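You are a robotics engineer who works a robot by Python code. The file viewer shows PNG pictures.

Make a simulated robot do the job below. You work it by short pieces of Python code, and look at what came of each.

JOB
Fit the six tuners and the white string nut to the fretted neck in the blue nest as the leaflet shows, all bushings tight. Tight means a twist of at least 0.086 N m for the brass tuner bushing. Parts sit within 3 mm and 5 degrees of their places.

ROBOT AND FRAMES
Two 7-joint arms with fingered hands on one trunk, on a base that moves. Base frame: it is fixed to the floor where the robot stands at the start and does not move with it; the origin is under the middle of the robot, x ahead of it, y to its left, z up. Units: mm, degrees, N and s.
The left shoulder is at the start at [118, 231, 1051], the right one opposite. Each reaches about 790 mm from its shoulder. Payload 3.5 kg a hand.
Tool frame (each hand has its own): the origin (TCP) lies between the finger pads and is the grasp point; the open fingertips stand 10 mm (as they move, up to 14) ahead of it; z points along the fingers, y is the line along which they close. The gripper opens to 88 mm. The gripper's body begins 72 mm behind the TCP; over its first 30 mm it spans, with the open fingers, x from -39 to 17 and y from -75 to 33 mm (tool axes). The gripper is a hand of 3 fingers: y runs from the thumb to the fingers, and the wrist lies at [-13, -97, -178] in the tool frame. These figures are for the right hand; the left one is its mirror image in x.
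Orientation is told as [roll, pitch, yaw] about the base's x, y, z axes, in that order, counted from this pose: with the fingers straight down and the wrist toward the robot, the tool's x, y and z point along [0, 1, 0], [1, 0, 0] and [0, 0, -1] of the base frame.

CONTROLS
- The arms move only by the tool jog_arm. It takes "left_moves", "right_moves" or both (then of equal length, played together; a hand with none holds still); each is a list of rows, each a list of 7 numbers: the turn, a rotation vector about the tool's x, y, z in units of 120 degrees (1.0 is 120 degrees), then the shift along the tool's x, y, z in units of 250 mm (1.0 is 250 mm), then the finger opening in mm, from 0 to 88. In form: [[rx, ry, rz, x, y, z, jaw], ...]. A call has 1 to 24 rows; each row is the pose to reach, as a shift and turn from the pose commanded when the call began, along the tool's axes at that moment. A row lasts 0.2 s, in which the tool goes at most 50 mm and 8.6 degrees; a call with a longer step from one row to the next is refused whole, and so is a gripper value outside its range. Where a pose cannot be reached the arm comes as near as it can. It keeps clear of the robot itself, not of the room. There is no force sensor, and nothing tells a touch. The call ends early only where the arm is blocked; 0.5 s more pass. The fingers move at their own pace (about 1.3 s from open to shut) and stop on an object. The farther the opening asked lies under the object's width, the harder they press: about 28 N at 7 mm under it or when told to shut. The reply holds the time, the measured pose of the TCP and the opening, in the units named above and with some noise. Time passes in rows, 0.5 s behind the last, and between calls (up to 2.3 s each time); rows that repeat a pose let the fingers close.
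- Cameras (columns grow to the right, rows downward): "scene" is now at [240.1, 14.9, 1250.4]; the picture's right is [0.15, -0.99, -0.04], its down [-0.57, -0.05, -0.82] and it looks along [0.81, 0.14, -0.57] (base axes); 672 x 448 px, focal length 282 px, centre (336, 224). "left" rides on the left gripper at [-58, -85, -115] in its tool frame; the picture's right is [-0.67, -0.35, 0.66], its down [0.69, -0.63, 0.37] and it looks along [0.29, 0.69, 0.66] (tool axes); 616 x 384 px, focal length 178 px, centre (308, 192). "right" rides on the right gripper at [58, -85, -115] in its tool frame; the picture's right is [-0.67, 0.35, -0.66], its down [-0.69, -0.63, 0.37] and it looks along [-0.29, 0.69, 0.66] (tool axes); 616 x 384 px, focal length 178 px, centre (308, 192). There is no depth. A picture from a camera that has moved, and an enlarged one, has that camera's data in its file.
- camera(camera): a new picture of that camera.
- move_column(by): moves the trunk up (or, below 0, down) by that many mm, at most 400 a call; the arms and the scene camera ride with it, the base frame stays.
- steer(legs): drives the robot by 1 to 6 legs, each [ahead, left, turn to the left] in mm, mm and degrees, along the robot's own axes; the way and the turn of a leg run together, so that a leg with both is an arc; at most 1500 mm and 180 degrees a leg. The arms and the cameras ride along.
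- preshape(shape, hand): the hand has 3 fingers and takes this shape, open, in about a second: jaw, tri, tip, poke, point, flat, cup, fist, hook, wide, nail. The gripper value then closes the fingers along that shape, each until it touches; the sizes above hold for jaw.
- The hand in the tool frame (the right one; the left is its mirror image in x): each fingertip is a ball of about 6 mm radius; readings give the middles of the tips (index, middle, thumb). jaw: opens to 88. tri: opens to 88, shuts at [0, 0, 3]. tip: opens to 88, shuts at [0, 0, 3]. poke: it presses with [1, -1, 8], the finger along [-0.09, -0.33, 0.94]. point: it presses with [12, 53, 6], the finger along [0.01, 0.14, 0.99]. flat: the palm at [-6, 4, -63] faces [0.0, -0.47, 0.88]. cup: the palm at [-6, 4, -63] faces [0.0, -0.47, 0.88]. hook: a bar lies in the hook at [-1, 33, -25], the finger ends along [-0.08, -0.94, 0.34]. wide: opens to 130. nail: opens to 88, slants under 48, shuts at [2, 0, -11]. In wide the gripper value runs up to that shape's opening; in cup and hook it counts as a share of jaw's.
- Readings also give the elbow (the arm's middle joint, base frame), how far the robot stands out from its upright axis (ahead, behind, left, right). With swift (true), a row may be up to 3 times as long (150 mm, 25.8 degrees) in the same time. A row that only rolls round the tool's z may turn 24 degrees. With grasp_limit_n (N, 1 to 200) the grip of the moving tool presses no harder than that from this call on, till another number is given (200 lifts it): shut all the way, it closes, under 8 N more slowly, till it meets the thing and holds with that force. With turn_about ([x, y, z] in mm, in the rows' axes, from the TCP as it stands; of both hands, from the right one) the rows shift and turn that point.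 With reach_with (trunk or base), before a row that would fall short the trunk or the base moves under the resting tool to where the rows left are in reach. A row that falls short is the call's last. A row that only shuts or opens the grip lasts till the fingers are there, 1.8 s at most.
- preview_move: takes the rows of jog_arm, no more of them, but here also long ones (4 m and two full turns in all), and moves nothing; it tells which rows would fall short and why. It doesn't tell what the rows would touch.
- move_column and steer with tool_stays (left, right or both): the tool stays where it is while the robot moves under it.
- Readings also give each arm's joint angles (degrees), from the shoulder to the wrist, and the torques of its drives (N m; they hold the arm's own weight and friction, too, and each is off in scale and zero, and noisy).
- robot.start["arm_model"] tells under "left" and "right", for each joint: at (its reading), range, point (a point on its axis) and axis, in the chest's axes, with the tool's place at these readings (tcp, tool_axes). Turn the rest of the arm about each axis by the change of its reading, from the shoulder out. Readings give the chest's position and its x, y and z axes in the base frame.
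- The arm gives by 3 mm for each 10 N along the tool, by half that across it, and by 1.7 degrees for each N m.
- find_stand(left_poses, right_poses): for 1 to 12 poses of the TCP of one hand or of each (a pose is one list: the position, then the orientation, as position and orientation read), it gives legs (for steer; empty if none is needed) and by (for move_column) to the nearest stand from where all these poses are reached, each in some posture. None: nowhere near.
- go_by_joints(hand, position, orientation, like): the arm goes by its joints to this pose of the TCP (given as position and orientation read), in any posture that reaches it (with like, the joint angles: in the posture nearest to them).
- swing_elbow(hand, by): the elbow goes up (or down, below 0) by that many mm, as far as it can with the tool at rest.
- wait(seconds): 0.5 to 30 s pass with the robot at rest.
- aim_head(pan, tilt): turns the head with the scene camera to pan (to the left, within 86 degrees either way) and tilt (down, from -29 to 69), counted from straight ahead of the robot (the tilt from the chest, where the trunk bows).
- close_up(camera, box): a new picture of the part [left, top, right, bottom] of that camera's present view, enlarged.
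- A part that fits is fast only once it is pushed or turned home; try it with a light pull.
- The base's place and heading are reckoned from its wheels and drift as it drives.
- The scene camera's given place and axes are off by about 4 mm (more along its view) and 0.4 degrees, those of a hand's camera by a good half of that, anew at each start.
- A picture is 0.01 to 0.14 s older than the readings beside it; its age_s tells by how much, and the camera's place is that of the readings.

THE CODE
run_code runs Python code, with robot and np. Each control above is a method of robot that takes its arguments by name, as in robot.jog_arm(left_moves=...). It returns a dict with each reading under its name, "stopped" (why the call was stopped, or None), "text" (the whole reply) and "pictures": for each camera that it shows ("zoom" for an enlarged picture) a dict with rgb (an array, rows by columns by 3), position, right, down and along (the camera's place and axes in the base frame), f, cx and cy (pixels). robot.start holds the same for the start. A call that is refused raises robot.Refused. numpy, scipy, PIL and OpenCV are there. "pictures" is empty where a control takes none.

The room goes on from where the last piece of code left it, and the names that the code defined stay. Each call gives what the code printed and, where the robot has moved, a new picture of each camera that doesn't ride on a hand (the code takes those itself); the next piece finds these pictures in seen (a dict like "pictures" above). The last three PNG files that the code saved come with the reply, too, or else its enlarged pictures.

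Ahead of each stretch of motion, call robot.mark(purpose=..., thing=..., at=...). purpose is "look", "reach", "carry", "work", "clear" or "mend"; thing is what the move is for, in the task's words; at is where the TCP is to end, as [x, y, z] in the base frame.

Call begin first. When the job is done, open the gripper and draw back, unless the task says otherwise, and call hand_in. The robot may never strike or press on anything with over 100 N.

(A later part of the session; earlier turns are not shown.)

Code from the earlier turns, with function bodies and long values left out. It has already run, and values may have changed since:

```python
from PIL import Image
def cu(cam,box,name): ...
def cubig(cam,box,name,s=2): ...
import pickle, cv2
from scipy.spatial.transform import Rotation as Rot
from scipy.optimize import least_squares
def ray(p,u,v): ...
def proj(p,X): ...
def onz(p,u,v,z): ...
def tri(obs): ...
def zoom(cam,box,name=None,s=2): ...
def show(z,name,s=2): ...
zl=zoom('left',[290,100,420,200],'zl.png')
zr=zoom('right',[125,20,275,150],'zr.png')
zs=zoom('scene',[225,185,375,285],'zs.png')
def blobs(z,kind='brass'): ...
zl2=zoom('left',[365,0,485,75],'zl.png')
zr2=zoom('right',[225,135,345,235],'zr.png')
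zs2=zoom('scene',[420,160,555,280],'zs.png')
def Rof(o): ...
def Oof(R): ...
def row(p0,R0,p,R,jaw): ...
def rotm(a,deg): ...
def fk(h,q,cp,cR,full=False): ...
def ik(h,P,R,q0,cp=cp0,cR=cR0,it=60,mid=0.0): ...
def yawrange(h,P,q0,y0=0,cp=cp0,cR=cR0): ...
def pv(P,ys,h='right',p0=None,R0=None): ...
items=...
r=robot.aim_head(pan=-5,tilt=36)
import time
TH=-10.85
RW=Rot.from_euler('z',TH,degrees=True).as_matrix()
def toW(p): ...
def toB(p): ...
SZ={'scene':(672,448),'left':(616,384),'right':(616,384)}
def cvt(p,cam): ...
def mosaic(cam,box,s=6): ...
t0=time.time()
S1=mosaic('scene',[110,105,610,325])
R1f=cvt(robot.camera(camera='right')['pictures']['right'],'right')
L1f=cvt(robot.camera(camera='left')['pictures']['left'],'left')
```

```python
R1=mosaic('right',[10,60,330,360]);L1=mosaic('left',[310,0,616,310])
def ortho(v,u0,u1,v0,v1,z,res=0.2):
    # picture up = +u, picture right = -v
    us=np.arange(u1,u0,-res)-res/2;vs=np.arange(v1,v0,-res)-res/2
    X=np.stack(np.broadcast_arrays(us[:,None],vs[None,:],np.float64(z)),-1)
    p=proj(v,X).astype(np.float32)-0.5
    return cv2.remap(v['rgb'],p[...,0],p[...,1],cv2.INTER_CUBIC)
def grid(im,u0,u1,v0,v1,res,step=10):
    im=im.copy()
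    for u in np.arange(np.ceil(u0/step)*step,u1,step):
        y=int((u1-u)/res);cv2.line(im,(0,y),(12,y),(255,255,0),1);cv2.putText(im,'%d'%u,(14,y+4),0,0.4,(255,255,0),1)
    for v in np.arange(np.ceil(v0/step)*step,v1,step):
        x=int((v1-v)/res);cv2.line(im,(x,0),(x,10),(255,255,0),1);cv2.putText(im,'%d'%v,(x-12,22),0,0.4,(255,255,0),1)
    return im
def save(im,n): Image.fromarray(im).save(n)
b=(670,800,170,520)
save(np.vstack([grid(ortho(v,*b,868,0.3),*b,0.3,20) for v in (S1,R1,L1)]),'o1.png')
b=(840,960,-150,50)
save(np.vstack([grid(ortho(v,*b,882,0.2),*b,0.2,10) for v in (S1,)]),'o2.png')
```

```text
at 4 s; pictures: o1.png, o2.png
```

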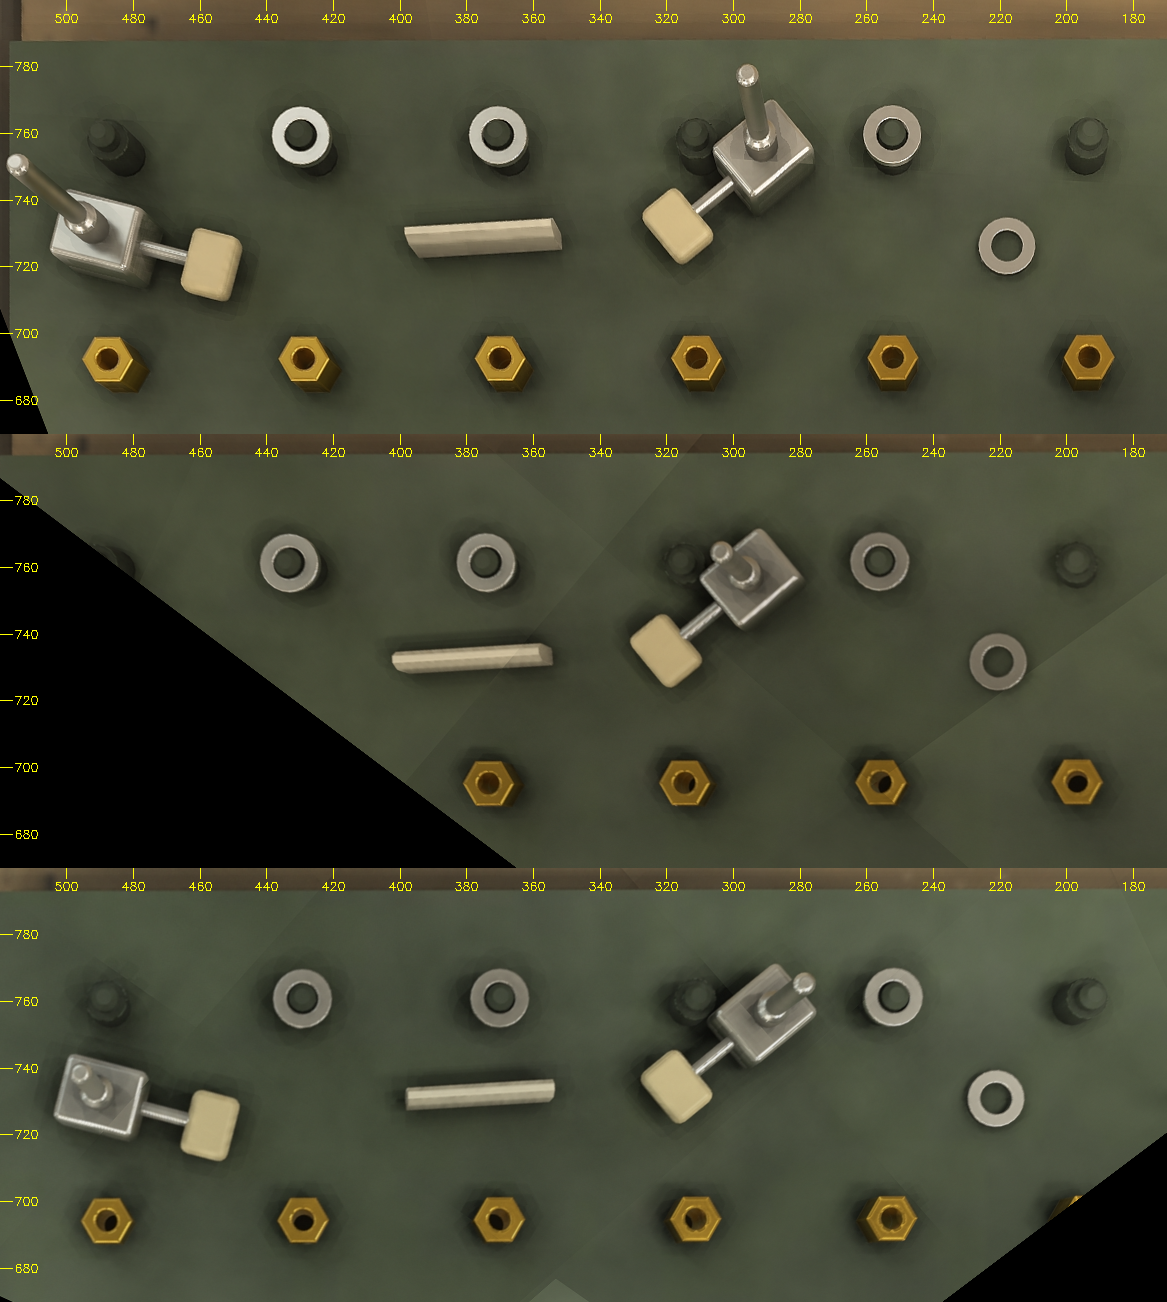

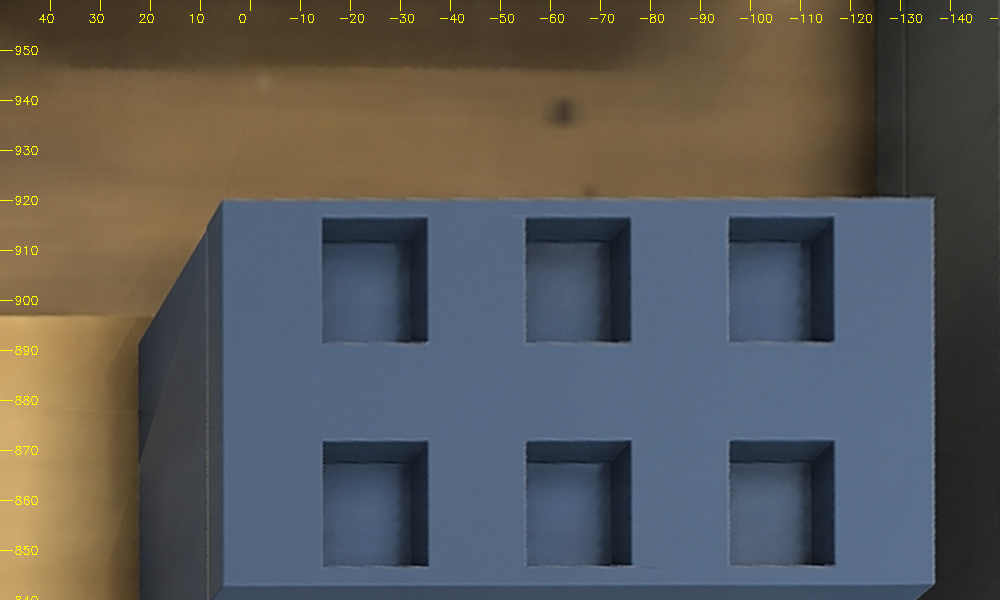

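```python
from scipy.ndimage import gaussian_filter1d, map_coordinates
def chan(v,ch):
    key='_'+ch
    if key not in v:
        a=v['rgb'].astype(np.float32)
        v[key]={'g':lambda:a.mean(2),'r':lambda:a[...,0],'rb':lambda:a[...,0]-a[...,2],'b':lambda:a[...,2],'rg':lambda:a[...,0]-a[...,1]}[ch]()
    return v[key]
def edges(v,P,N,rng=1.5,pol=-1,ch='g',sig=0.15,step=0.04):
    # pol -1: gets darker along N, +1 brighter, 0 either
    P=np.asarray(P,float);N=np.broadcast_to(np.asarray(N,float),P.shape)
    s=np.arange(-rng-0.4,rng+0.4,step)
    p=proj(v,P[:,None,:]+s[None,:,None]*N[:,None,:])-0.5
    I=map_coordinates(chan(v,ch),[p[...,1],p[...,0]],order=1,mode='constant',cval=np.nan)
    g=gaussian_filter1d(I,sig/step,axis=1,order=1,mode='nearest')/step
    g=np.abs(g) if pol==0 else g*pol
    g=np.nan_to_num(g); g[:,np.abs(s)>rng]*=0.0
    k=g.argmax(1); w=g[np.arange(len(k)),k]
    off=np.zeros(len(k))
    for i in range(len(k)):
        a=b=k[i]
        while a>0 and g[i,a-1]>0.6*w[i]:a-=1
        while b<len(s)-1 and g[i,b+1]>0.6*w[i]:b+=1
        ww=g[i,a:b+1]-0.6*w[i]
        off[i]=(ww*s[a:b+1]).sum()/max(ww.sum(),1e-9)
    return off,w
def rfit(A,y,w,sc=0.15,prior=1e-4):
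    w0=np.clip(w/max(np.percentile(w,70),1e-6),0,1)**2; ww=w0.copy()
    for it in range(15):
        x=np.linalg.solve((A.T*ww)@A+prior*np.eye(A.shape[1]),(A.T*ww)@y); r=y-A@x
        s_=max(sc,1.0*0.7**it); ww=w0/(1+(r/s_)**2)**2
    return x,float(np.sqrt((ww*r*r).sum()/ww.sum())),float((np.abs(r)<0.3).mean())
def circ(v,c,r,pol=-1,ch='g',rng=1.5,half=0,n=72,fixr=False):
    c=np.array(c,float);a=np.arange(n)*2*np.pi/n;N=np.c_[np.cos(a),np.sin(a),0*a]
    if half:
        d=(c-v['position']);d[2]=0;d/=np.linalg.norm(d);N=N[half*(N@d)>-0.25]
    for it,rg in enumerate((rng,rng*0.6,0.6)):
        o,w=edges(v,c+r*N,N,rg,pol,ch)
        x,rms,fr=rfit(np.c_[N[:,:2],np.ones(len(N))*(0 if fixr else 1)],o,w)
        c[:2]+=x[:2];r+=x[2]
    return c,r,rms,fr
def hexfit(v,c,af=13.,ang=0,rng=1.5,ch='r'):
    c=np.array(c,float)
    for rg in (rng,rng*0.6,0.6):
        P=[];N=[];T=[]
        for k in range(6):
            a=np.radians(ang+60*k);n=np.array([np.cos(a),np.sin(a),0]);t=np.array([-n[1],n[0],0])
            for s in np.linspace(-2.6,2.6,9):P.append(c+n*af/2+t*s);N.append(n);T.append(-s)
        P=np.array(P);N=np.array(N)
        o,w=edges(v,P,N,rg,-1,ch)
        x,rms,fr=rfit(np.c_[N[:,:2],np.ones(len(N))*0.5,np.array(T)*np.pi/180],o,w)
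        c[:2]+=x[:2];af+=x[2];ang+=x[3]
    return c,af,ang,rms,fr
for nm,v,du,dv in (('S',S1,0,0),('R',R1,3,3.5),('L',L1,2,0.3)):
    for i,vv in enumerate((487.5,429,370,311,252,193)):
        try: print(nm,'b',i+1,*[np.round(x,2) for x in hexfit(v,[692.5+du,vv+dv,868])])
        except Exception as e: print(nm,i,'x')
    for vv in (429.5,370.5,252.5):
        print(nm,'w',*[np.round(x,2) for x in circ(v,[759+du,vv+dv,868],8.6)],*[np.round(x,2) for x in circ(v,[759+du,vv+dv,868],4.6,pol=1)])
b=(970,1080,-150,520)
save(np.vstack([grid(ortho(v,*b,893,0.45),*b,0.45,20) for v in (S1,R1,L1)]),'o1.png')
```

```text
S b 1 [692.21 487.68 868.  ] 13.28 0.06 0.03 1.0
S b 2 [692.34 428.8  868.  ] 13.25 0.13 0.02 1.0
S b 3 [692.47 369.92 868.  ] 13.24 0.09 0.03 1.0
S b 4 [692.59 311.05 868.  ] 13.23 0.03 0.03 1.0
S b 5 [692.7  252.17 868.  ] 13.23 0.04 0.03 1.0
S b 6 [692.82 193.27 868.  ] 13.26 -0.02 0.03 1.0
S w [759.35 429.75 868.  ] 8.62 0.04 1.0 [759.37 429.76 868.  ] 4.84 0.03 1.0
S w [759.46 370.61 868.  ] 8.64 0.04 1.0 [759.47 370.61 868.  ] 4.82 0.04 1.0
S w [759.69 252.32 868.  ] 8.68 0.04 1.0 [759.71 252.31 868.  ] 4.79 0.04 1.0
code17:32: RuntimeWarning: invalid value encountered in scalar divide
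  return x,float(np.sqrt((ww*r*r).sum()/ww.sum())),float((np.abs(r)<0.3).mean())
R b 1 [695.5 491.  868. ] 13.0 0.0 nan 1.0
R b 2 [695.5 432.5 868. ] 13.0 0.0 nan 1.0
R b 3 [695.16 373.42 868.  ] 13.27 0.13 0.03 1.0
R b 4 [695.34 314.59 868.  ] 13.3 0.15 0.02 1.0
R b 5 [695.52 255.76 868.  ] 13.3 0.12 0.01 1.0
R b 6 [695.67 196.91 868.  ] 13.31 0.1 0.02 1.0
R w [761.27 433.21 868.  ] 8.73 0.05 1.0 [761.26 433.23 868.  ] 4.71 0.06 1.0
R w [761.42 374.18 868.  ] 8.75 0.04 1.0 [761.43 374.21 868.  ] 4.7 0.05 1.0
R w [761.73 256.12 868.  ] 8.76 0.04 1.0 [761.73 256.11 868.  ] 4.68 0.03 1.0
L b 1 [694.18 487.99 868.  ] 13.32 0.19 0.03 1.0
L b 2 [694.37 429.09 868.  ] 13.3 0.18 0.04 1.0
L b 3 [694.54 370.23 868.  ] 13.24 0.13 0.04 1.0
L b 4 [694.76 311.36 868.  ] 13.16 0.25 0.04 1.0
L b 5 [694.96 252.5  868.  ] 13.12 0.14 0.03 1.0
L b 6 [694.94 193.81 868.  ] 13.37 -2.86 0.06 1.0
L w [760.8  429.26 868.  ] 8.81 0.03 1.0 [760.83 429.23 868.  ] 4.68 0.03 1.0
L w [760.96 370.1  868.  ] 8.76 0.03 1.0 [761.   370.06 868.  ] 4.71 0.03 1.0
L w [761.24 251.91 868.  ] 8.68 0.04 1.0 [761.26 251.82 868.  ] 4.77 0.02 1.0
at 4 s; pictures: o1.png
```

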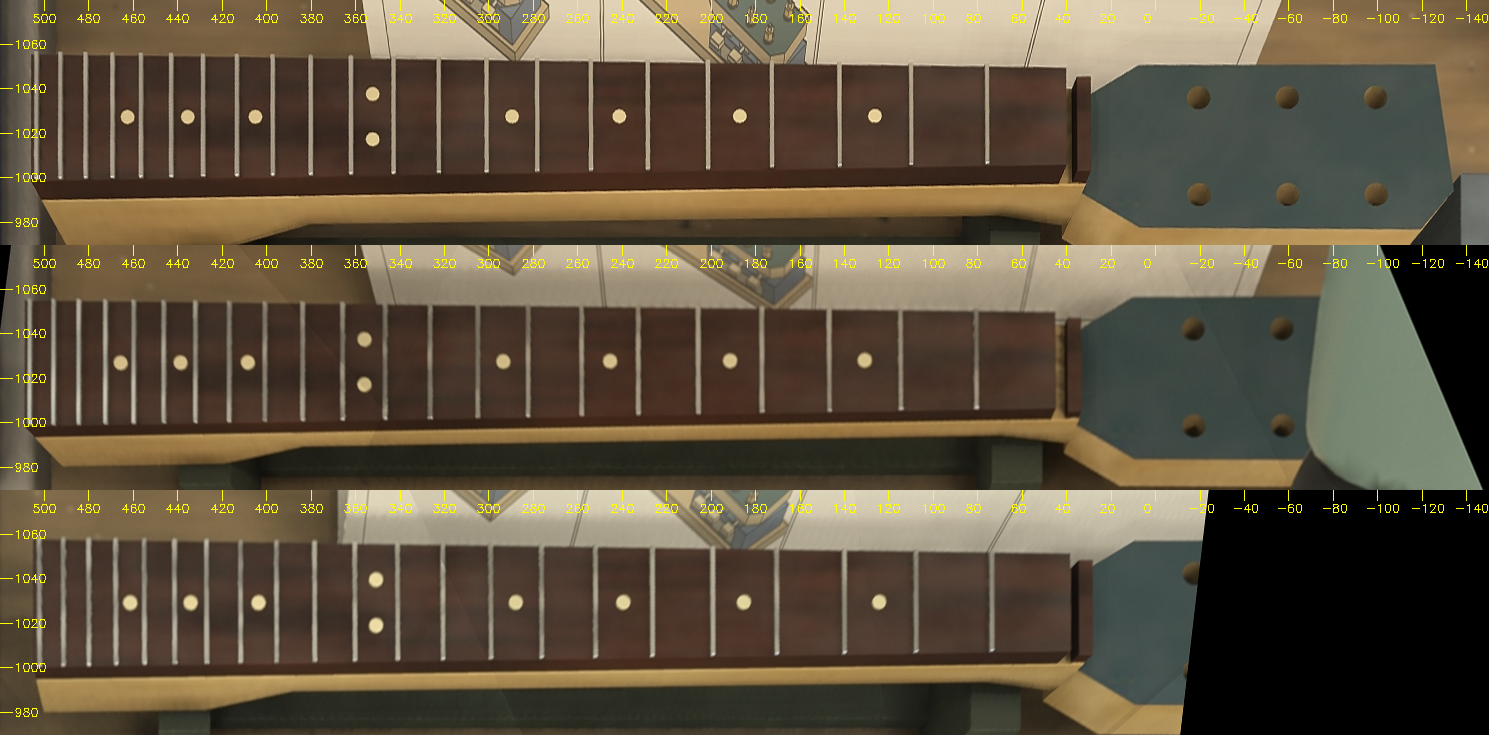

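```python
import warnings; warnings.filterwarnings('ignore')
def sh_circ(r,pol,n=48):
    a=np.arange(n)*2*np.pi/n;N=np.c_[np.cos(a),np.sin(a),0*a];return r*N,N,np.full(n,pol)
def sh_hex(af,ang=0):
    P=[];N=[]
    for k in range(6):
        a=np.radians(ang+60*k);n=np.array([np.cos(a),np.sin(a),0]);t=np.array([-n[1],n[0],0])
        for s in np.linspace(-2.6,2.6,9):P.append(n*af/2+t*s);N.append(n)
    return np.array(P),np.array(N),np.full(len(P),-1)
def sh_rect(a,b,pol,m=2.5,n=12):
    P=[];N=[]
    for s in (1,-1):
        for t in np.linspace(-b/2+m,b/2-m,n):P.append([s*a/2,t,0]);N.append([s,0,0])
        for t in np.linspace(-a/2+m,a/2-m,n):P.append([t,s*b/2,0]);N.append([0,s,0])
    return np.array(P,float),np.array(N,float),np.full(len(P),pol)
def cat(*s): return tuple(np.concatenate(x) for x in zip(*s))
SH={'hex':(sh_hex(13.25),'r'),'wash':(cat(sh_circ(8.7,-1),sh_circ(4.75,1)),'g'),'dot':(sh_circ(3.2,-1),'g'),'hole':(sh_circ(5.2,-1),'rb'),'pock':(sh_rect(24.6,20.7,1),'b')}
def inview(v,c,m=12):
    if (np.array(c)-v['position'])@v['along']<20: return False
    p=proj(v,np.array(c)+np.array([[m,m,0],[m,-m,0],[-m,m,0],[-m,-m,0]]))
    H,W=v['rgb'].shape[:2]
    return (p>2).all() and (p[:,0]<W-2).all() and (p[:,1]<H-2).all()
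def findshape(v,c,sh,ch,search=5,rot=False):
    P,N,pol=sh;c=np.array(c,float)
    if search>0:
        res=0.15;h=np.abs(P[:,:2]).max()+search+1
        us=np.arange(-h,h,res);X=np.stack(np.broadcast_arrays(c[0]+us[:,None],c[1]+us[None,:],c[2]),-1)
        p=proj(v,X).astype(np.float32)-0.5
        I=cv2.GaussianBlur(cv2.remap(chan(v,ch),p[...,0],p[...,1],cv2.INTER_LINEAR),(0,0),2)
        gu,gv=np.gradient(I);n=int(search/res);sc=0
        for pp,nn,po in zip(P,N,pol):
            i=int(round((pp[0]+h)/res));j=int(round((pp[1]+h)/res))
            g=(gu[i-n:i+n+1,j-n:j+n+1]*nn[0]+gv[i-n:i+n+1,j-n:j+n+1]*nn[1])*po
            sc=sc+np.sign(g)*np.sqrt(np.abs(g))
        i,j=np.unravel_index(sc.argmax(),sc.shape);c[0]+=(i-n)*res;c[1]+=(j-n)*res
    grow=0;ang=0
    for rg in (0.9,0.6,0.5):
        o=np.zeros(len(P));w=o.copy();Rz=rotm([0,0,1],ang);P2=P@Rz.T;N2=N@Rz.T
        for po in set(pol):
            m=pol==po;o[m],w[m]=edges(v,c+P2[m]+N2[m]*(grow*-po),N2[m],rg,po,ch)
        x,rms,fr=rfit(np.c_[N2[:,:2],-pol,(P2[:,0]*N2[:,1]-P2[:,1]*N2[:,0])*np.pi/180*rot],o,w)
        c[:2]+=x[:2];grow+=x[2];ang+=x[3]
    good=float(((np.abs(o)<0.25)&(w>0.15*np.percentile(w,80))).mean())
    return c,dict(grow=round(grow,2),ang=round(ang,2),rms=round(rms,2),good=round(good,2),w=round(float(np.median(w)),1))
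FE={}
for i,vv in enumerate((487.5,429,370,311,252,193)): FE['b%d'%(i+1)]=('hex',np.array([694,vv+1,868.]))
for n,vv in (('w2',430),('w3',371),('w5',253)): FE[n]=('wash',np.array([760.5,vv,868.]))
FE['wf1']=('wash',np.array([731,219.5,861.]))
for n,(a,b_) in (('wf2',(1046,461)),('wf3',(1200,485))): FE[n]=('wash',onz(S1,a*2,b_*2,861)+[1.5,1.5,0])
for i,(uu,vv) in enumerate(((1028,463),(1028,435.5),(1028,405),(1038,352.5),(1018,352.5),(1028,290),(1028,241.5),(1028,187),(1028,126.5))): FE['d%d'%i]=('dot',np.array([uu,vv+1,893.]))
for n,(x,y) in (('hB1',(1198,97)),('hB2',(1287,97)),('hB3',(1375,97)),('hF1',(1198,194)),('hF2',(1287,194)),('hF3',(1376,194))):
    p=proj(S1,[1080-y*.45,520-x*.45,893]);FE[n]=('hole',onz(S1,*p,888))
for n,(uu,vv) in (('kB1',(904.2,-25)),('kB2',(904.2,-65.6)),('kB3',(904.2,-106.2)),('kF1',(859.6,-25)),('kF2',(859.6,-65.6)),('kF3',(859.6,-106.2))):
    p=proj(S1,[uu,vv,882]);FE[n]=('pock',onz(S1,*p,885))
CAL={'scene':np.zeros(6),'left':np.zeros(6),'right':np.zeros(6)}
def cor(v,e=None,dv=None):
    e=CAL[v['cam']] if e is None else e
    raw=v.setdefault('raw',{k:np.array(v[k]) for k in ('position','right','down','along')})
    A=np.c_[raw['right'],raw['down'],raw['along']];uu,_,vt=np.linalg.svd(A);A=uu@vt
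    p=raw['position']+A@e[:3];A=A@Rot.from_rotvec(e[3:],degrees=True).as_matrix()
    if dv is not None:
        p=p+dv[:3];A=Rot.from_rotvec(dv[3:],degrees=True).as_matrix()@A
    return dict(position=p,right=A[:,0],down=A[:,1],along=A[:,2])
def apply(v): v.update(cor(v,None,v.get('dv'))); return v
OBS={};VIEWS={}
def observe(vn,v,names=None,search=6,quiet=False,ming=0.7):
    VIEWS[vn]=v;apply(v)
    for n in (names or FE):
        k,c=FE[n]
        if not inview(v,c,{'dot':5,'hole':7}.get(k,11)): continue
        try: cc,q=findshape(v,c,*SH[k],search=search)
        except Exception as ex: continue
        ok=q['good']>ming and abs(q['grow'])<0.4 and q['w']>6
        if ok: OBS[(vn,n)]=proj(v,cc)
        else: OBS.pop((vn,n),None)
        if not quiet: print(vn,n,(cc-c)[:2].round(2),q,'' if ok else 'REJ')
observe('S1',S1);observe('R1',R1);observe('L1',L1)
```

```text
loat64(0.0), 'rms': 0.03, 'good': 1.0, 'w': 245.0} 
S1 wf2 [-1.35 -2.03] {'grow': np.float64(-0.06), 'ang': np.float64(0.0), 'rms': 0.03, 'good': 1.0, 'w': 251.9} 
S1 wf3 [-1.41 -1.92] {'grow': np.float64(-0.06), 'ang': np.float64(0.0), 'rms': 0.04, 'good': 1.0, 'w': 237.4} 
S1 d0 [-0.66 -1.42] {'grow': np.float64(-0.13), 'ang': np.float64(0.0), 'rms': 0.05, 'good': 0.98, 'w': 191.3} 
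S1 d1 [-0.61 -1.  ] {'grow': np.float64(-0.15), 'ang': np.float64(0.0), 'rms': 0.04, 'good': 1.0, 'w': 196.4} 
S1 d2 [-0.54 -0.93] {'grow': np.float64(-0.13), 'ang': np.float64(0.0), 'rms': 0.05, 'good': 1.0, 'w': 207.6} 
S1 d3 [-0.3  -1.17] {'grow': np.float64(-0.13), 'ang': np.float64(0.0), 'rms': 0.05, 'good': 1.0, 'w': 191.0} 
S1 d4 [-0.65 -1.17] {'grow': np.float64(-0.12), 'ang': np.float64(0.0), 'rms': 0.05, 'good': 1.0, 'w': 219.3} 
S1 d5 [-0.37 -1.42] {'grow': np.float64(-0.13), 'ang': np.float64(0.0), 'rms': 0.05, 'good': 1.0, 'w': 194.9} 
S1 d6 [-0.31 -1.17] {'grow': np.float64(-0.15), 'ang': np.float64(0.0), 'rms': 0.05, 'good': 1.0, 'w': 195.9} 
S1 d7 [-0.22 -0.94] {'grow': np.float64(-0.13), 'ang': np.float64(0.0), 'rms': 0.04, 'good': 1.0, 'w': 207.3} 
S1 d8 [-0.14 -1.22] {'grow': np.float64(-0.13), 'ang': np.float64(0.0), 'rms': 0.06, 'good': 0.96, 'w': 203.2} 
S1 hB1 [-0.32 -0.28] {'grow': np.float64(0.06), 'ang': np.float64(0.0), 'rms': 0.03, 'good': 1.0, 'w': 26.5} 
S1 hB2 [-0.28 -0.06] {'grow': np.float64(0.03), 'ang': np.float64(0.0), 'rms': 0.03, 'good': 1.0, 'w': 26.3} 
S1 hB3 [-0.17 -0.32] {'grow': np.float64(0.07), 'ang': np.float64(0.0), 'rms': 0.04, 'good': 1.0, 'w': 27.5} 
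S1 hF1 [-0.26 -0.52] {'grow': np.float64(0.07), 'ang': np.float64(0.0), 'rms': 0.03, 'good': 1.0, 'w': 38.2} 
S1 hF2 [-0.2  -0.36] {'grow': np.float64(0.06), 'ang': np.float64(0.0), 'rms': 0.03, 'good': 1.0, 'w': 37.6} 
S1 hF3 [-0.13 -0.13] {'grow': np.float64(0.06), 'ang': np.float64(0.0), 'rms': 0.03, 'good': 1.0, 'w': 33.9} 
S1 kB1 [-0.25 -0.01] {'grow': np.float64(-0.09), 'ang': np.float64(0.0), 'rms': 0.04, 'good': 0.98, 'w': 84.4} 
S1 kB2 [-0.16 -0.08] {'grow': np.float64(-0.06), 'ang': np.float64(0.0), 'rms': 0.05, 'good': 1.0, 'w': 87.3} 
S1 kB3 [-0.07 -0.12] {'grow': np.float64(-0.06), 'ang': np.float64(0.0), 'rms': 0.04, 'good': 1.0, 'w': 89.0} 
S1 kF1 [-0.32 -0.13] {'grow': np.float64(-0.09), 'ang': np.float64(0.0), 'rms': 0.05, 'good': 1.0, 'w': 104.8} 
S1 kF2 [-0.25 -0.19] {'grow': np.float64(-0.08), 'ang': np.float64(0.0), 'rms': 0.04, 'good': 1.0, 'w': 105.0} 
S1 kF3 [-0.19 -0.23] {'grow': np.float64(-0.08), 'ang': np.float64(0.0), 'rms': 0.05, 'good': 1.0, 'w': 92.0} 
R1 b3 [1.14 2.42] {'grow': np.float64(0.01), 'ang': np.float64(0.0), 'rms': 0.03, 'good': 1.0, 'w': 164.4} 
R1 b4 [1.32 2.59] {'grow': np.float64(0.03), 'ang': np.float64(0.0), 'rms': 0.02, 'good': 1.0, 'w': 159.9} 
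R1 b5 [1.5  2.75] {'grow': np.float64(0.03), 'ang': np.float64(0.0), 'rms': 0.01, 'good': 1.0, 'w': 138.6} 
R1 b6 [1.65 2.89] {'grow': np.float64(0.03), 'ang': np.float64(0.0), 'rms': 0.02, 'good': 1.0, 'w': 141.2} 
R1 w2 [0.75 3.23] {'grow': np.float64(0.04), 'ang': np.float64(0.0), 'rms': 0.05, 'good': 1.0, 'w': 169.2} 
R1 w3 [0.91 3.2 ] {'grow': np.float64(0.05), 'ang': np.float64(0.0), 'rms': 0.05, 'good': 1.0, 'w': 152.2} 
R1 w5 [1.22 3.1 ] {'grow': np.float64(0.06), 'ang': np.float64(0.0), 'rms': 0.04, 'good': 1.0, 'w': 119.5} 
R1 wf1 [1.75 1.56] {'grow': np.float64(0.01), 'ang': np.float64(0.0), 'rms': 0.04, 'good': 1.0, 'w': 98.9} 
R1 wf2 [1.35 1.57] {'grow': np.float64(-0.08), 'ang': np.float64(0.0), 'rms': 0.03, 'good': 1.0, 'w': 172.5} 
R1 wf3 [1.39 1.57] {'grow': np.float64(-0.07), 'ang': np.float64(0.0), 'rms': 0.04, 'good': 1.0, 'w': 183.1} 
R1 d0 [-1.03  1.72] {'grow': np.float64(-0.03), 'ang': np.float64(0.0), 'rms': 0.06, 'good': 1.0, 'w': 114.5} 
R1 d1 [-0.92  2.26] {'grow': np.float64(-0.03), 'ang': np.float64(0.0), 'rms': 0.05, 'good': 1.0, 'w': 112.0} 
R1 d2 [-0.85  2.48] {'grow': np.float64(-0.01), 'ang': np.float64(0.0), 'rms': 0.05, 'good': 1.0, 'w': 111.5} 
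R1 d3 [-0.46  2.46] {'grow': np.float64(-0.02), 'ang': np.float64(0.0), 'rms': 0.04, 'good': 1.0, 'w': 96.7} 
R1 d4 [-0.79  2.51] {'grow': np.float64(0.02), 'ang': np.float64(0.0), 'rms': 0.05, 'good': 1.0, 'w': 110.4} 
R1 d5 [-0.45  2.5 ] {'grow': np.float64(-0.01), 'ang': np.float64(0.0), 'rms': 0.05, 'good': 1.0, 'w': 100.3} 
R1 d6 [-0.25  2.94] {'grow': np.float64(0.01), 'ang': np.float64(0.0), 'rms': 0.03, 'good': 1.0, 'w': 101.9} 
R1 d7 [-0.06  3.43] {'grow': np.float64(0.03), 'ang': np.float64(0.0), 'rms': 0.04, 'good': 1.0, 'w': 98.9} 
R1 d8 [0.14 3.33] {'grow': np.float64(0.03), 'ang': np.float64(0.0), 'rms': 0.04, 'good': 1.0, 'w': 94.6} 
R1 hB1 [2.94 3.6 ] {'grow': np.float64(-0.13), 'ang': np.float64(0.0), 'rms': 0.03, 'good': 1.0, 'w': 14.9} 
R1 hB2 [3.12 3.82] {'grow': np.float64(-0.16), 'ang': np.float64(0.0), 'rms': 0.03, 'good': 1.0, 'w': 14.0} 
R1 hB3 [-6.18  0.14] {'grow': np.float64(-0.29), 'ang': np.float64(0.0), 'rms': 0.07, 'good': 0.46, 'w': 1.0} REJ
R1 hF1 [3.06 3.22] {'grow': np.float64(-0.07), 'ang': np.float64(0.0), 'rms': 0.02, 'good': 1.0, 'w': 21.2} 
R1 hF2 [3.19 3.39] {'grow': np.float64(-0.03), 'ang': np.float64(0.0), 'rms': 0.03, 'good': 0.98, 'w': 19.5} 
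R1 hF3 [-3.89  2.67] {'grow': np.float64(0.01), 'ang': np.float64(0.0), 'rms': 0.08, 'good': 0.44, 'w': 1.2} REJ
R1 kB1 [3.74 3.22] {'grow': np.float64(-0.09), 'ang': np.float64(0.0), 'rms': 0.04, 'good': 1.0, 'w': 51.2} 
R1 kB2 [-5.91 -3.95] {'grow': np.float64(0.14), 'ang': np.float64(0.0), 'rms': 0.09, 'good': 0.42, 'w': 1.4} REJ
R1 kB3 [-0.06 -5.95] {'grow': np.float64(-0.29), 'ang': np.float64(0.0), 'rms': 0.09, 'good': 0.4, 'w': 1.8} REJ
R1 kF1 [7.96 3.61] {'grow': np.float64(0.49), 'ang': np.float64(0.0), 'rms': 0.07, 'good': 0.19, 'w': 2.8} REJ
R1 kF2 [3.84 3.8 ] {'grow': np.float64(0.2), 'ang': np.float64(0.0), 'rms': 0.08, 'good': 0.35, 'w': 0.8} REJ
R1 kF3 [3.96 2.76] {'grow': np.float64(-0.06), 'ang': np.float64(0.0), 'rms': 0.05, 'good': 0.52, 'w': 29.6} REJ
L1 b1 [ 0.19 -0.52] {'grow': np.float64(0.04), 'ang': np.float64(0.0), 'rms': 0.03, 'good': 1.0, 'w': 144.7} 
L1 b2 [ 0.38 -0.92] {'grow': np.float64(0.03), 'ang': np.float64(0.0), 'rms': 0.04, 'good': 1.0, 'w': 153.7} 
L1 b3 [ 0.55 -0.77] {'grow': np.float64(-0.01), 'ang': np.float64(0.0), 'rms': 0.04, 'good': 1.0, 'w': 156.4} 
L1 b4 [ 0.77 -0.65] {'grow': np.float64(-0.04), 'ang': np.float64(0.0), 'rms': 0.04, 'good': 1.0, 'w': 148.2} 
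L1 b5 [ 0.96 -0.5 ] {'grow': np.float64(-0.06), 'ang': np.float64(0.0), 'rms': 0.03, 'good': 1.0, 'w': 136.2} 
L1 w2 [ 0.32 -0.75] {'grow': np.float64(0.09), 'ang': np.float64(0.0), 'rms': 0.04, 'good': 1.0, 'w': 133.0} 
L1 w3 [ 0.49 -0.92] {'grow': np.float64(0.05), 'ang': np.float64(0.0), 'rms': 0.03, 'good': 1.0, 'w': 121.8} 
L1 w5 [ 0.76 -1.15] {'grow': np.float64(-0.02), 'ang': np.float64(0.0), 'rms': 0.04, 'good': 1.0, 'w': 157.9} 
L1 wf1 [ 1.22 -1.9 ] {'grow': np.float64(-0.09), 'ang': np.float64(0.0), 'rms': 0.04, 'good': 1.0, 'w': 187.4} 
L1 d0 [ 1.25 -2.59] {'grow': np.float64(0.07), 'ang': np.float64(0.0), 'rms': 0.04, 'good': 1.0, 'w': 105.6} 
L1 d1 [ 1.28 -2.27] {'grow': np.float64(0.04), 'ang': np.float64(0.0), 'rms': 0.04, 'good': 1.0, 'w': 105.8} 
L1 d2 [ 1.25 -2.33] {'grow': np.float64(0.06), 'ang': np.float64(0.0), 'rms': 0.05, 'good': 1.0, 'w': 115.3} 
L1 d3 [ 1.63 -2.69] {'grow': np.float64(0.03), 'ang': np.float64(0.0), 'rms': 0.05, 'good': 1.0, 'w': 108.8} 
L1 d4 [ 1.06 -2.73] {'grow': np.float64(0.05), 'ang': np.float64(0.0), 'rms': 0.05, 'good': 1.0, 'w': 124.0} 
L1 d5 [ 1.39 -3.11] {'grow': np.float64(0.01), 'ang': np.float64(0.0), 'rms': 0.06, 'good': 1.0, 'w': 112.1} 
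L1 d6 [ 1.43 -2.98] {'grow': np.float64(0.05), 'ang': np.float64(0.0), 'rms': 0.05, 'good': 1.0, 'w': 113.9} 
L1 d7 [ 1.46 -2.76] {'grow': np.float64(0.02), 'ang': np.float64(0.0), 'rms': 0.06, 'good': 1.0, 'w': 118.3} 
L1 d8 [ 1.52 -3.13] {'grow': np.float64(-0.02), 'ang': np.float64(0.0), 'rms': 0.06, 'good': 1.0, 'w': 117.1}
at 4 s; pictures: none, as the robot has not moved
```

```python
for n,z,c in (('zl',zl,'left'),('zl2',zl2,'left'),('zr',zr,'right'),('zr2',zr2,'right'),('zs',zs,'scene'),('zs2',zs2,'scene')):
    v=cvt(z,c);v['odo']=True;observe(n,v,search=10,quiet=True)
print({vn:[n for (a,n) in OBS if a==vn] for vn in VIEWS if vn[0]=='z'})
EXTRA=[]
def grp(n):
    k=FE[n][0]
    return 'wf' if n.startswith('wf') else k
def BA(verbose=True):
    names=[n for n in FE if any(b==n for a,b in OBS)];vns=[vn for vn in VIEWS if any(a==vn for a,b in OBS)];cams=['scene','left','right']
    gs=sorted({grp(n) for n in names})
    x0=np.r_[np.concatenate([CAL[c] for c in cams]),np.zeros(3),[np.mean([FE[n][1][2] for n in names if grp(n)==g]) for g in gs],np.concatenate([FE[n][1][:2] for n in names]),np.zeros(6*len(vns))]
    i1=21;i2=i1+len(gs);i3=i2+2*len(names)
    ob={vn:([names.index(b) for (a,b) in OBS if a==vn],np.array([p for (a,b),p in OBS.items() if a==vn])) for vn in vns}
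    gi=[gs.index(grp(n)) for n in names]
    def unpack(x): return np.c_[x[i2:i3].reshape(-1,2),x[i1:i2][gi]]
    def res(x,det=False):
        X=unpack(x);out=[];D={}
        for j,vn in enumerate(vns):
            v=VIEWS[vn];ci=cams.index(v['cam']);dv=x[i3+6*j:i3+6*j+6]
            w=dict(f=v['f'],cx=v['cx'],cy=v['cy'],**cor(v,x[6*ci:6*ci+6],dv))
            idx,p=ob[vn];Y=X[idx]
            if v.get('odo'): Y=(Y-[800,200,0])@rotm([0,0,1],x[20]).T+[800+x[18],200+x[19],0]
            e=(proj(w,Y)-p)*(((Y-w['position'])@w['along'])/v['f'])[:,None]
            D[vn]=e;out+=[e.ravel()/0.06,dv[:3]/0.2,dv[3:]/0.05]
        for ci,(a,b) in enumerate(((3.5,0.35),(2,0.22),(2,0.22))): out+=[x[6*ci:6*ci+3]/a,x[6*ci+3:6*ci+6]/b]
        out.append(x[18:21]/[10,10,1])
        for f in EXTRA: out.append(f({c:x[6*i:6*i+6] for i,c in enumerate(cams)},dict(zip(gs,x[i1:i2]))))
        return D if det else np.concatenate(out)
    s=least_squares(res,x0,loss='soft_l1',f_scale=2,x_scale='jac');x=s.x
    sd=np.sqrt(np.diag(np.linalg.pinv(s.jac.T@s.jac)))
    for i,c in enumerate(cams): CAL[c]=x[6*i:6*i+6].copy()
    X=unpack(x)
    for n,p in zip(names,X): FE[n]=(FE[n][0],p)
    for j,vn in enumerate(vns): VIEWS[vn]['dv']=x[i3+6*j:i3+6*j+6];apply(VIEWS[vn])
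    if verbose:
        for i,c in enumerate(cams): print(c,CAL[c].round(2),sd[6*i:6*i+6].round(2))
        print('odo',x[18:21].round(2),dict(zip(gs,x[i1:i2].round(2))),sd[i1:i2].round(2),'xy sd',sd[i2:i2+2].round(2))
        for vn,e in res(x,True).items(): print(vn,len(e),'rms %.3f max %.2f'%(np.sqrt((e**2).mean()),np.abs(e).max()),VIEWS[vn]['dv'].round(2))
np.set_printoptions(suppress=True,linewidth=160,legacy='1.25')
BA()
for n in FE: print(n,FE[n][1].round(2))
```

```text
{'zl': ['b1', 'b2', 'b3', 'b4', 'b5', 'b6', 'w2', 'w3', 'w5', 'wf1', 'd0', 'd1', 'd2', 'd3', 'd4'], 'zl2': ['hB1', 'hB2', 'hF1', 'hF2', 'kB1', 'kB2', 'kB3', 'kF1', 'kF2', 'kF3'], 'zr': ['b1', 'b2', 'b3', 'b4', 'b5', 'b6', 'w2', 'w3', 'w5', 'wf1', 'd0', 'd1', 'd2', 'd3', 'd4', 'd5', 'd6', 'd7'], 'zr2': ['wf2', 'wf3', 'hB1', 'hB2', 'hF1', 'hF2', 'kB1', 'kF1'], 'zs': ['b2', 'b3', 'b4', 'b6', 'w2', 'w3', 'w5', 'wf1'], 'zs2': ['wf2', 'wf3', 'd8', 'hB1', 'hB2', 'hB3', 'hF1', 'hF2', 'hF3', 'kB1', 'kB2', 'kB3', 'kF1', 'kF2', 'kF3']}
scene [-0.74 -0.6  -0.96  0.11 -0.04 -0.08] [1.42 1.21 1.46 0.05 0.09 0.09]
left [ 6.17  0.41 -6.17  0.07  0.06 -0.03] [2.12 1.45 2.6  0.09 0.06 0.09]
right [-2.79  5.45 -6.3   0.3   0.12  0.09] [1.92 1.43 1.94 0.09 0.06 0.08]
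odo [-4.4  -4.45  0.05] {'dot': 911.93, 'hex': 883.76, 'hole': 902.76, 'pock': 898.3, 'wash': 885.77, 'wf': 877.77} [4.66 4.98 4.76 4.81 4.96 5.05] xy sd [2.7  3.19]
S1 33 rms 0.037 max 0.10 [-0.01  0.21  0.18  0.   -0.03  0.03]
R1 24 rms 0.039 max 0.16 [-0.46 -0.32 -1.4  -0.05  0.05 -0.  ]
L1 18 rms 0.043 max 0.12 [ 0.48  0.06  0.18 -0.03  0.09  0.12]
zl 15 rms 1.606 max 7.96 [-0.39  0.02 -0.07  0.02 -0.06 -0.08]
zl2 10 rms 0.045 max 0.10 [-0.05 -0.19 -0.1   0.02 -0.01 -0.02]
zr 18 rms 0.093 max 0.24 [0.5  0.11 0.36 0.02 0.   0.03]
zr2 8 rms 0.113 max 0.28 [-0.12  0.22  0.12  0.04 -0.06 -0.02]
zs 8 rms 0.037 max 0.09 [-0.03  0.04 -0.12 -0.01  0.01 -0.04]
zs2 15 rms 0.046 max 0.13 [ 0.17 -0.2  -0.05  0.01  0.02  0.01]
b1 [685.75 479.04 883.76]
b2 [685.98 422.61 883.76]
b3 [686.22 366.08 883.76]
b4 [686.48 309.56 883.76]
b5 [686.76 253.   883.76]
b6 [686.98 196.45 883.76]
w2 [749.26 422.76 885.77]
w3 [749.5  366.25 885.77]
w5 [749.94 253.19 885.77]
wf1 [722.54 219.74 877.77]
wf2 [718.28  40.75 877.77]
wf3 [700.67 -28.63 877.77]
d0 [1002.52  453.53  911.93]
d1 [1002.63  427.77  911.93]
d2 [1002.73  398.82  911.93]
d3 [1012.68  348.76  911.93]
d4 [993.21 348.68 911.93]
d5 [1003.19  289.11  911.93]
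d6 [1003.4   243.25  911.93]
d7 [1003.59  191.72  911.93]
d8 [1003.85  133.89  911.93]
hB1 [1026.28  -11.71  902.76]
hB2 [1026.43  -50.81  902.76]
hB3 [1026.57  -89.81  902.76]
hF1 [983.51 -11.98 902.76]
hF2 [983.65 -51.02 902.76]
hF3 [983.82 -90.04 902.76]
kB1 [889.58 -12.43 898.3 ]
kB2 [889.89 -51.48 898.3 ]
kB3 [890.06 -90.53 898.3 ]
kF1 [846.68 -12.53 898.3 ]
kF2 [846.93 -51.58 898.3 ]
kF3 [847.08 -90.6  898.3 ]
at 4 s; pictures: none, as the robot has not moved
```

```python
def BA(verbose=True,drop=1.0):
    names=[n for n in FE if any(b==n for a,b in OBS)];vns=[vn for vn in VIEWS if any(a==vn for a,b in OBS)];cams=['scene','left','right']
    gs=sorted({grp(n) for n in names})
    x0=np.r_[np.concatenate([CAL[c] for c in cams]),np.zeros(3),[np.mean([FE[n][1][2] for n in names if grp(n)==g]) for g in gs],np.concatenate([FE[n][1][:2] for n in names]),np.zeros(6*len(vns))]
    i1=21;i2=i1+len(gs);i3=i2+2*len(names)
    ob={vn:([names.index(b) for (a,b) in OBS if a==vn],np.array([p for (a,b),p in OBS.items() if a==vn])) for vn in vns}
    gi=[gs.index(grp(n)) for n in names]
    def unpack(x): return np.c_[x[i2:i3].reshape(-1,2),x[i1:i2][gi]]
    X0=unpack(x0);wt={vn:(((X0[ob[vn][0]]-VIEWS[vn]['position'])@VIEWS[vn]['along'])/VIEWS[vn]['f'])[:,None] for vn in vns}
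    def res(x,det=False):
        X=unpack(x);out=[];D={}
        for j,vn in enumerate(vns):
            v=VIEWS[vn];ci=cams.index(v['cam']);dv=x[i3+6*j:i3+6*j+6]
            w=dict(f=v['f'],cx=v['cx'],cy=v['cy'],**cor(v,x[6*ci:6*ci+6],dv))
            idx,p=ob[vn];Y=X[idx]
            if v.get('odo'): Y=(Y-[800,200,0])@rotm([0,0,1],x[20]).T+[800+x[18],200+x[19],0]
            e=(proj(w,Y)-p)*wt[vn]
            D[vn]=e;e=e.ravel()/0.08;out+=[np.sign(e)*np.sqrt(4*np.log1p(e*e/4)),dv[:3]/0.2,dv[3:]/0.05]
        for ci,(a,b) in enumerate(((3.5,0.35),(2,0.22),(2,0.22))): out+=[x[6*ci:6*ci+3]/a,x[6*ci+3:6*ci+6]/b]
        out.append(x[18:21]/[10,10,1])
        for f in EXTRA: out.append(f({c:x[6*i:6*i+6] for i,c in enumerate(cams)},dict(zip(gs,x[i1:i2]))))
        return D if det else np.concatenate(out)
    s=least_squares(res,x0,x_scale='jac');x=s.x
    sd=np.sqrt(np.diag(np.linalg.pinv(s.jac.T@s.jac)))
    for i,c in enumerate(cams): CAL[c]=x[6*i:6*i+6].copy()
    X=unpack(x)
    for n,p in zip(names,X): FE[n]=(FE[n][0],p)
    for j,vn in enumerate(vns): VIEWS[vn]['dv']=x[i3+6*j:i3+6*j+6];apply(VIEWS[vn])
    D=res(x,True)
    for vn,e in D.items():
        for i,ee in zip(ob[vn][0],e):
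            if np.abs(ee).max()>drop: print('drop',vn,names[i],ee.round(2));OBS.pop((vn,names[i]))
    if verbose:
        for i,c in enumerate(cams): print(c,CAL[c].round(2),sd[6*i:6*i+6].round(2))
        print('odo',x[18:21].round(2),dict(zip(gs,x[i1:i2].round(2))),sd[i1:i2].round(2),'xy sd',sd[i2:i2+2].round(2))
        for vn,e in D.items(): print(vn,len(e),'rms %.3f max %.2f'%(np.sqrt((e**2).mean()),np.abs(e).max()),VIEWS[vn]['dv'].round(2))
BA(False);BA()
for n in FE: print(n,FE[n][1].round(2))
```

```text
drop zl d3 [-3.84 -8.08]
scene [-0.79 -0.02  0.92  0.2  -0.05 -0.1 ] [1.17 1.09 0.92 0.05 0.09 0.08]
left [-0.4   1.91  0.49  0.11 -0.   -0.06] [1.21 1.29 1.36 0.08 0.06 0.08]
right [ 1.43  3.32 -1.26  0.37  0.19  0.1 ] [1.52 0.93 1.08 0.08 0.06 0.08]
odo [8.54 4.58 0.07] {'dot': 896.76, 'hex': 866.82, 'hole': 887.15, 'pock': 882.3, 'wash': 869.02, 'wf': 860.59} [2.72 2.91 2.77 2.8  2.89 2.95] xy sd [1.48 1.92]
S1 33 rms 0.041 max 0.14 [-0.01  0.07  0.05  0.01 -0.03  0.01]
R1 24 rms 0.044 max 0.15 [-0.32 -0.19 -0.43 -0.04  0.07 -0.01]
L1 18 rms 0.057 max 0.17 [ 0.34  0.12  0.18 -0.03  0.05  0.11]
zl 14 rms 0.087 max 0.22 [-0.28 -0.06 -0.12  0.02 -0.04 -0.09]
zl2 10 rms 0.051 max 0.12 [-0.04 -0.11 -0.07  0.01 -0.   -0.02]
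zr 18 rms 0.107 max 0.32 [ 0.38  0.1   0.33  0.03 -0.01  0.03]
zr2 8 rms 0.132 max 0.36 [-0.11  0.12  0.11  0.03 -0.07 -0.01]
zs 8 rms 0.040 max 0.09 [-0.02  0.04 -0.06 -0.01  0.01 -0.02]
zs2 15 rms 0.049 max 0.14 [ 0.07 -0.08  0.02 -0.01  0.01  0.01]
b1 [694.11 489.24 866.82]
b2 [694.38 430.33 866.82]
b3 [694.62 371.31 866.82]
b4 [694.9  312.29 866.82]
b5 [695.2  253.24 866.82]
b6 [695.43 194.17 866.82]
w2 [760.45 430.5  869.02]
w3 [760.7  371.49 869.02]
w5 [761.16 253.43 869.02]
wf1 [732.58 218.5  860.59]
wf2 [728.15  31.52 860.59]
wf3 [709.75 -40.91 860.59]
d0 [1024.84  462.6   896.76]
d1 [1024.96  435.71  896.76]
d2 [1025.06  405.48  896.76]
d3 [1035.53  353.23  896.76]
d4 [1015.11  353.13  896.76]
d5 [1025.55  290.93  896.76]
d6 [1025.77  243.04  896.76]
d7 [1025.97  189.23  896.76]
d8 [1026.26  128.84  896.76]
hB1 [1049.76  -23.23  887.15]
hB2 [1049.93  -64.04  887.15]
hB3 [1050.08 -104.78  887.15]
hF1 [1005.03  -23.47  887.15]
hF2 [1005.17  -64.23  887.15]
hF3 [1005.34 -104.98  887.15]
kB1 [907.02 -23.98 882.3 ]
kB2 [907.34 -64.76 882.3 ]
kB3 [ 907.52 -105.54  882.3 ]
kF1 [862.15 -24.05 882.3 ]
kF2 [862.4  -64.82 882.3 ]
kF3 [ 862.55 -105.58  882.3 ]
at 4 s; pictures: none, as the robot has not moved
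```

```python
def look(v,c,half=30,n=440,up=(0,0,1)):
    # virtual camera aimed at c, world-up upright; half = half width in mm at c
    c=np.array(c,float);a=c-v['position'];d=np.linalg.norm(a);a/=d
    r_=np.cross(a,up);r_/=np.linalg.norm(r_);dn=np.cross(a,r_)
    s=(np.arange(n)+0.5-n/2)*2*half/n
    X=c+s[None,:,None]*r_+s[:,None,None]*dn
    p=proj(v,X).astype(np.float32)-0.5
    im=cv2.remap(v['rgb'],p[...,0],p[...,1],cv2.INTER_CUBIC)
    return dict(rgb=im,position=v['position'],right=r_,down=dn,along=a,f=d*n/2/half,cx=n/2,cy=n/2,cam='virt')
TP={}
for n,(a,b_) in dict(t1=(50,466),t2=(517,396),t3=(860,430),t4=(965,384),t5=(1187,370),t6=(1413,406)).items():
    TP[n]=onz(S1,a*2,b_*2,903);print(n,TP[n].round(1))
ims=[look(S1,TP[n]-[0,0,25],45)['rgb'] for n in TP]
save(np.vstack([np.hstack(ims[:3]),np.hstack(ims[3:])]),'o1.png')
ims=[ortho(R1 if n!='t1' else L1,TP[n][0]-48,TP[n][0]+48,TP[n][1]-48,TP[n][1]+48,870,0.2)[:478,:478] for n in TP]
save(np.vstack([np.hstack(ims[:3]),np.hstack(ims[3:])]),'o2.png')
ims=[look(VIEWS['zs2'],TP['t6']+[8,4,-25],40,600)['rgb'],look(VIEWS['zs'],TP['t2']+[8,14,-25],40,600)['rgb']]
save(np.hstack(ims),'o3.png')
```

```text
t1 [729.  488.7 903. ]
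t2 [753.8 291.6 903. ]
t3 [725.5 136.4 903. ]
t4 [748.   80.9 903. ]
t5 [749.8 -30.2 903. ]
t6 [ 722.6 -129.3  903. ]
at 4 s; pictures: o1.png, o2.png, o3.png
```

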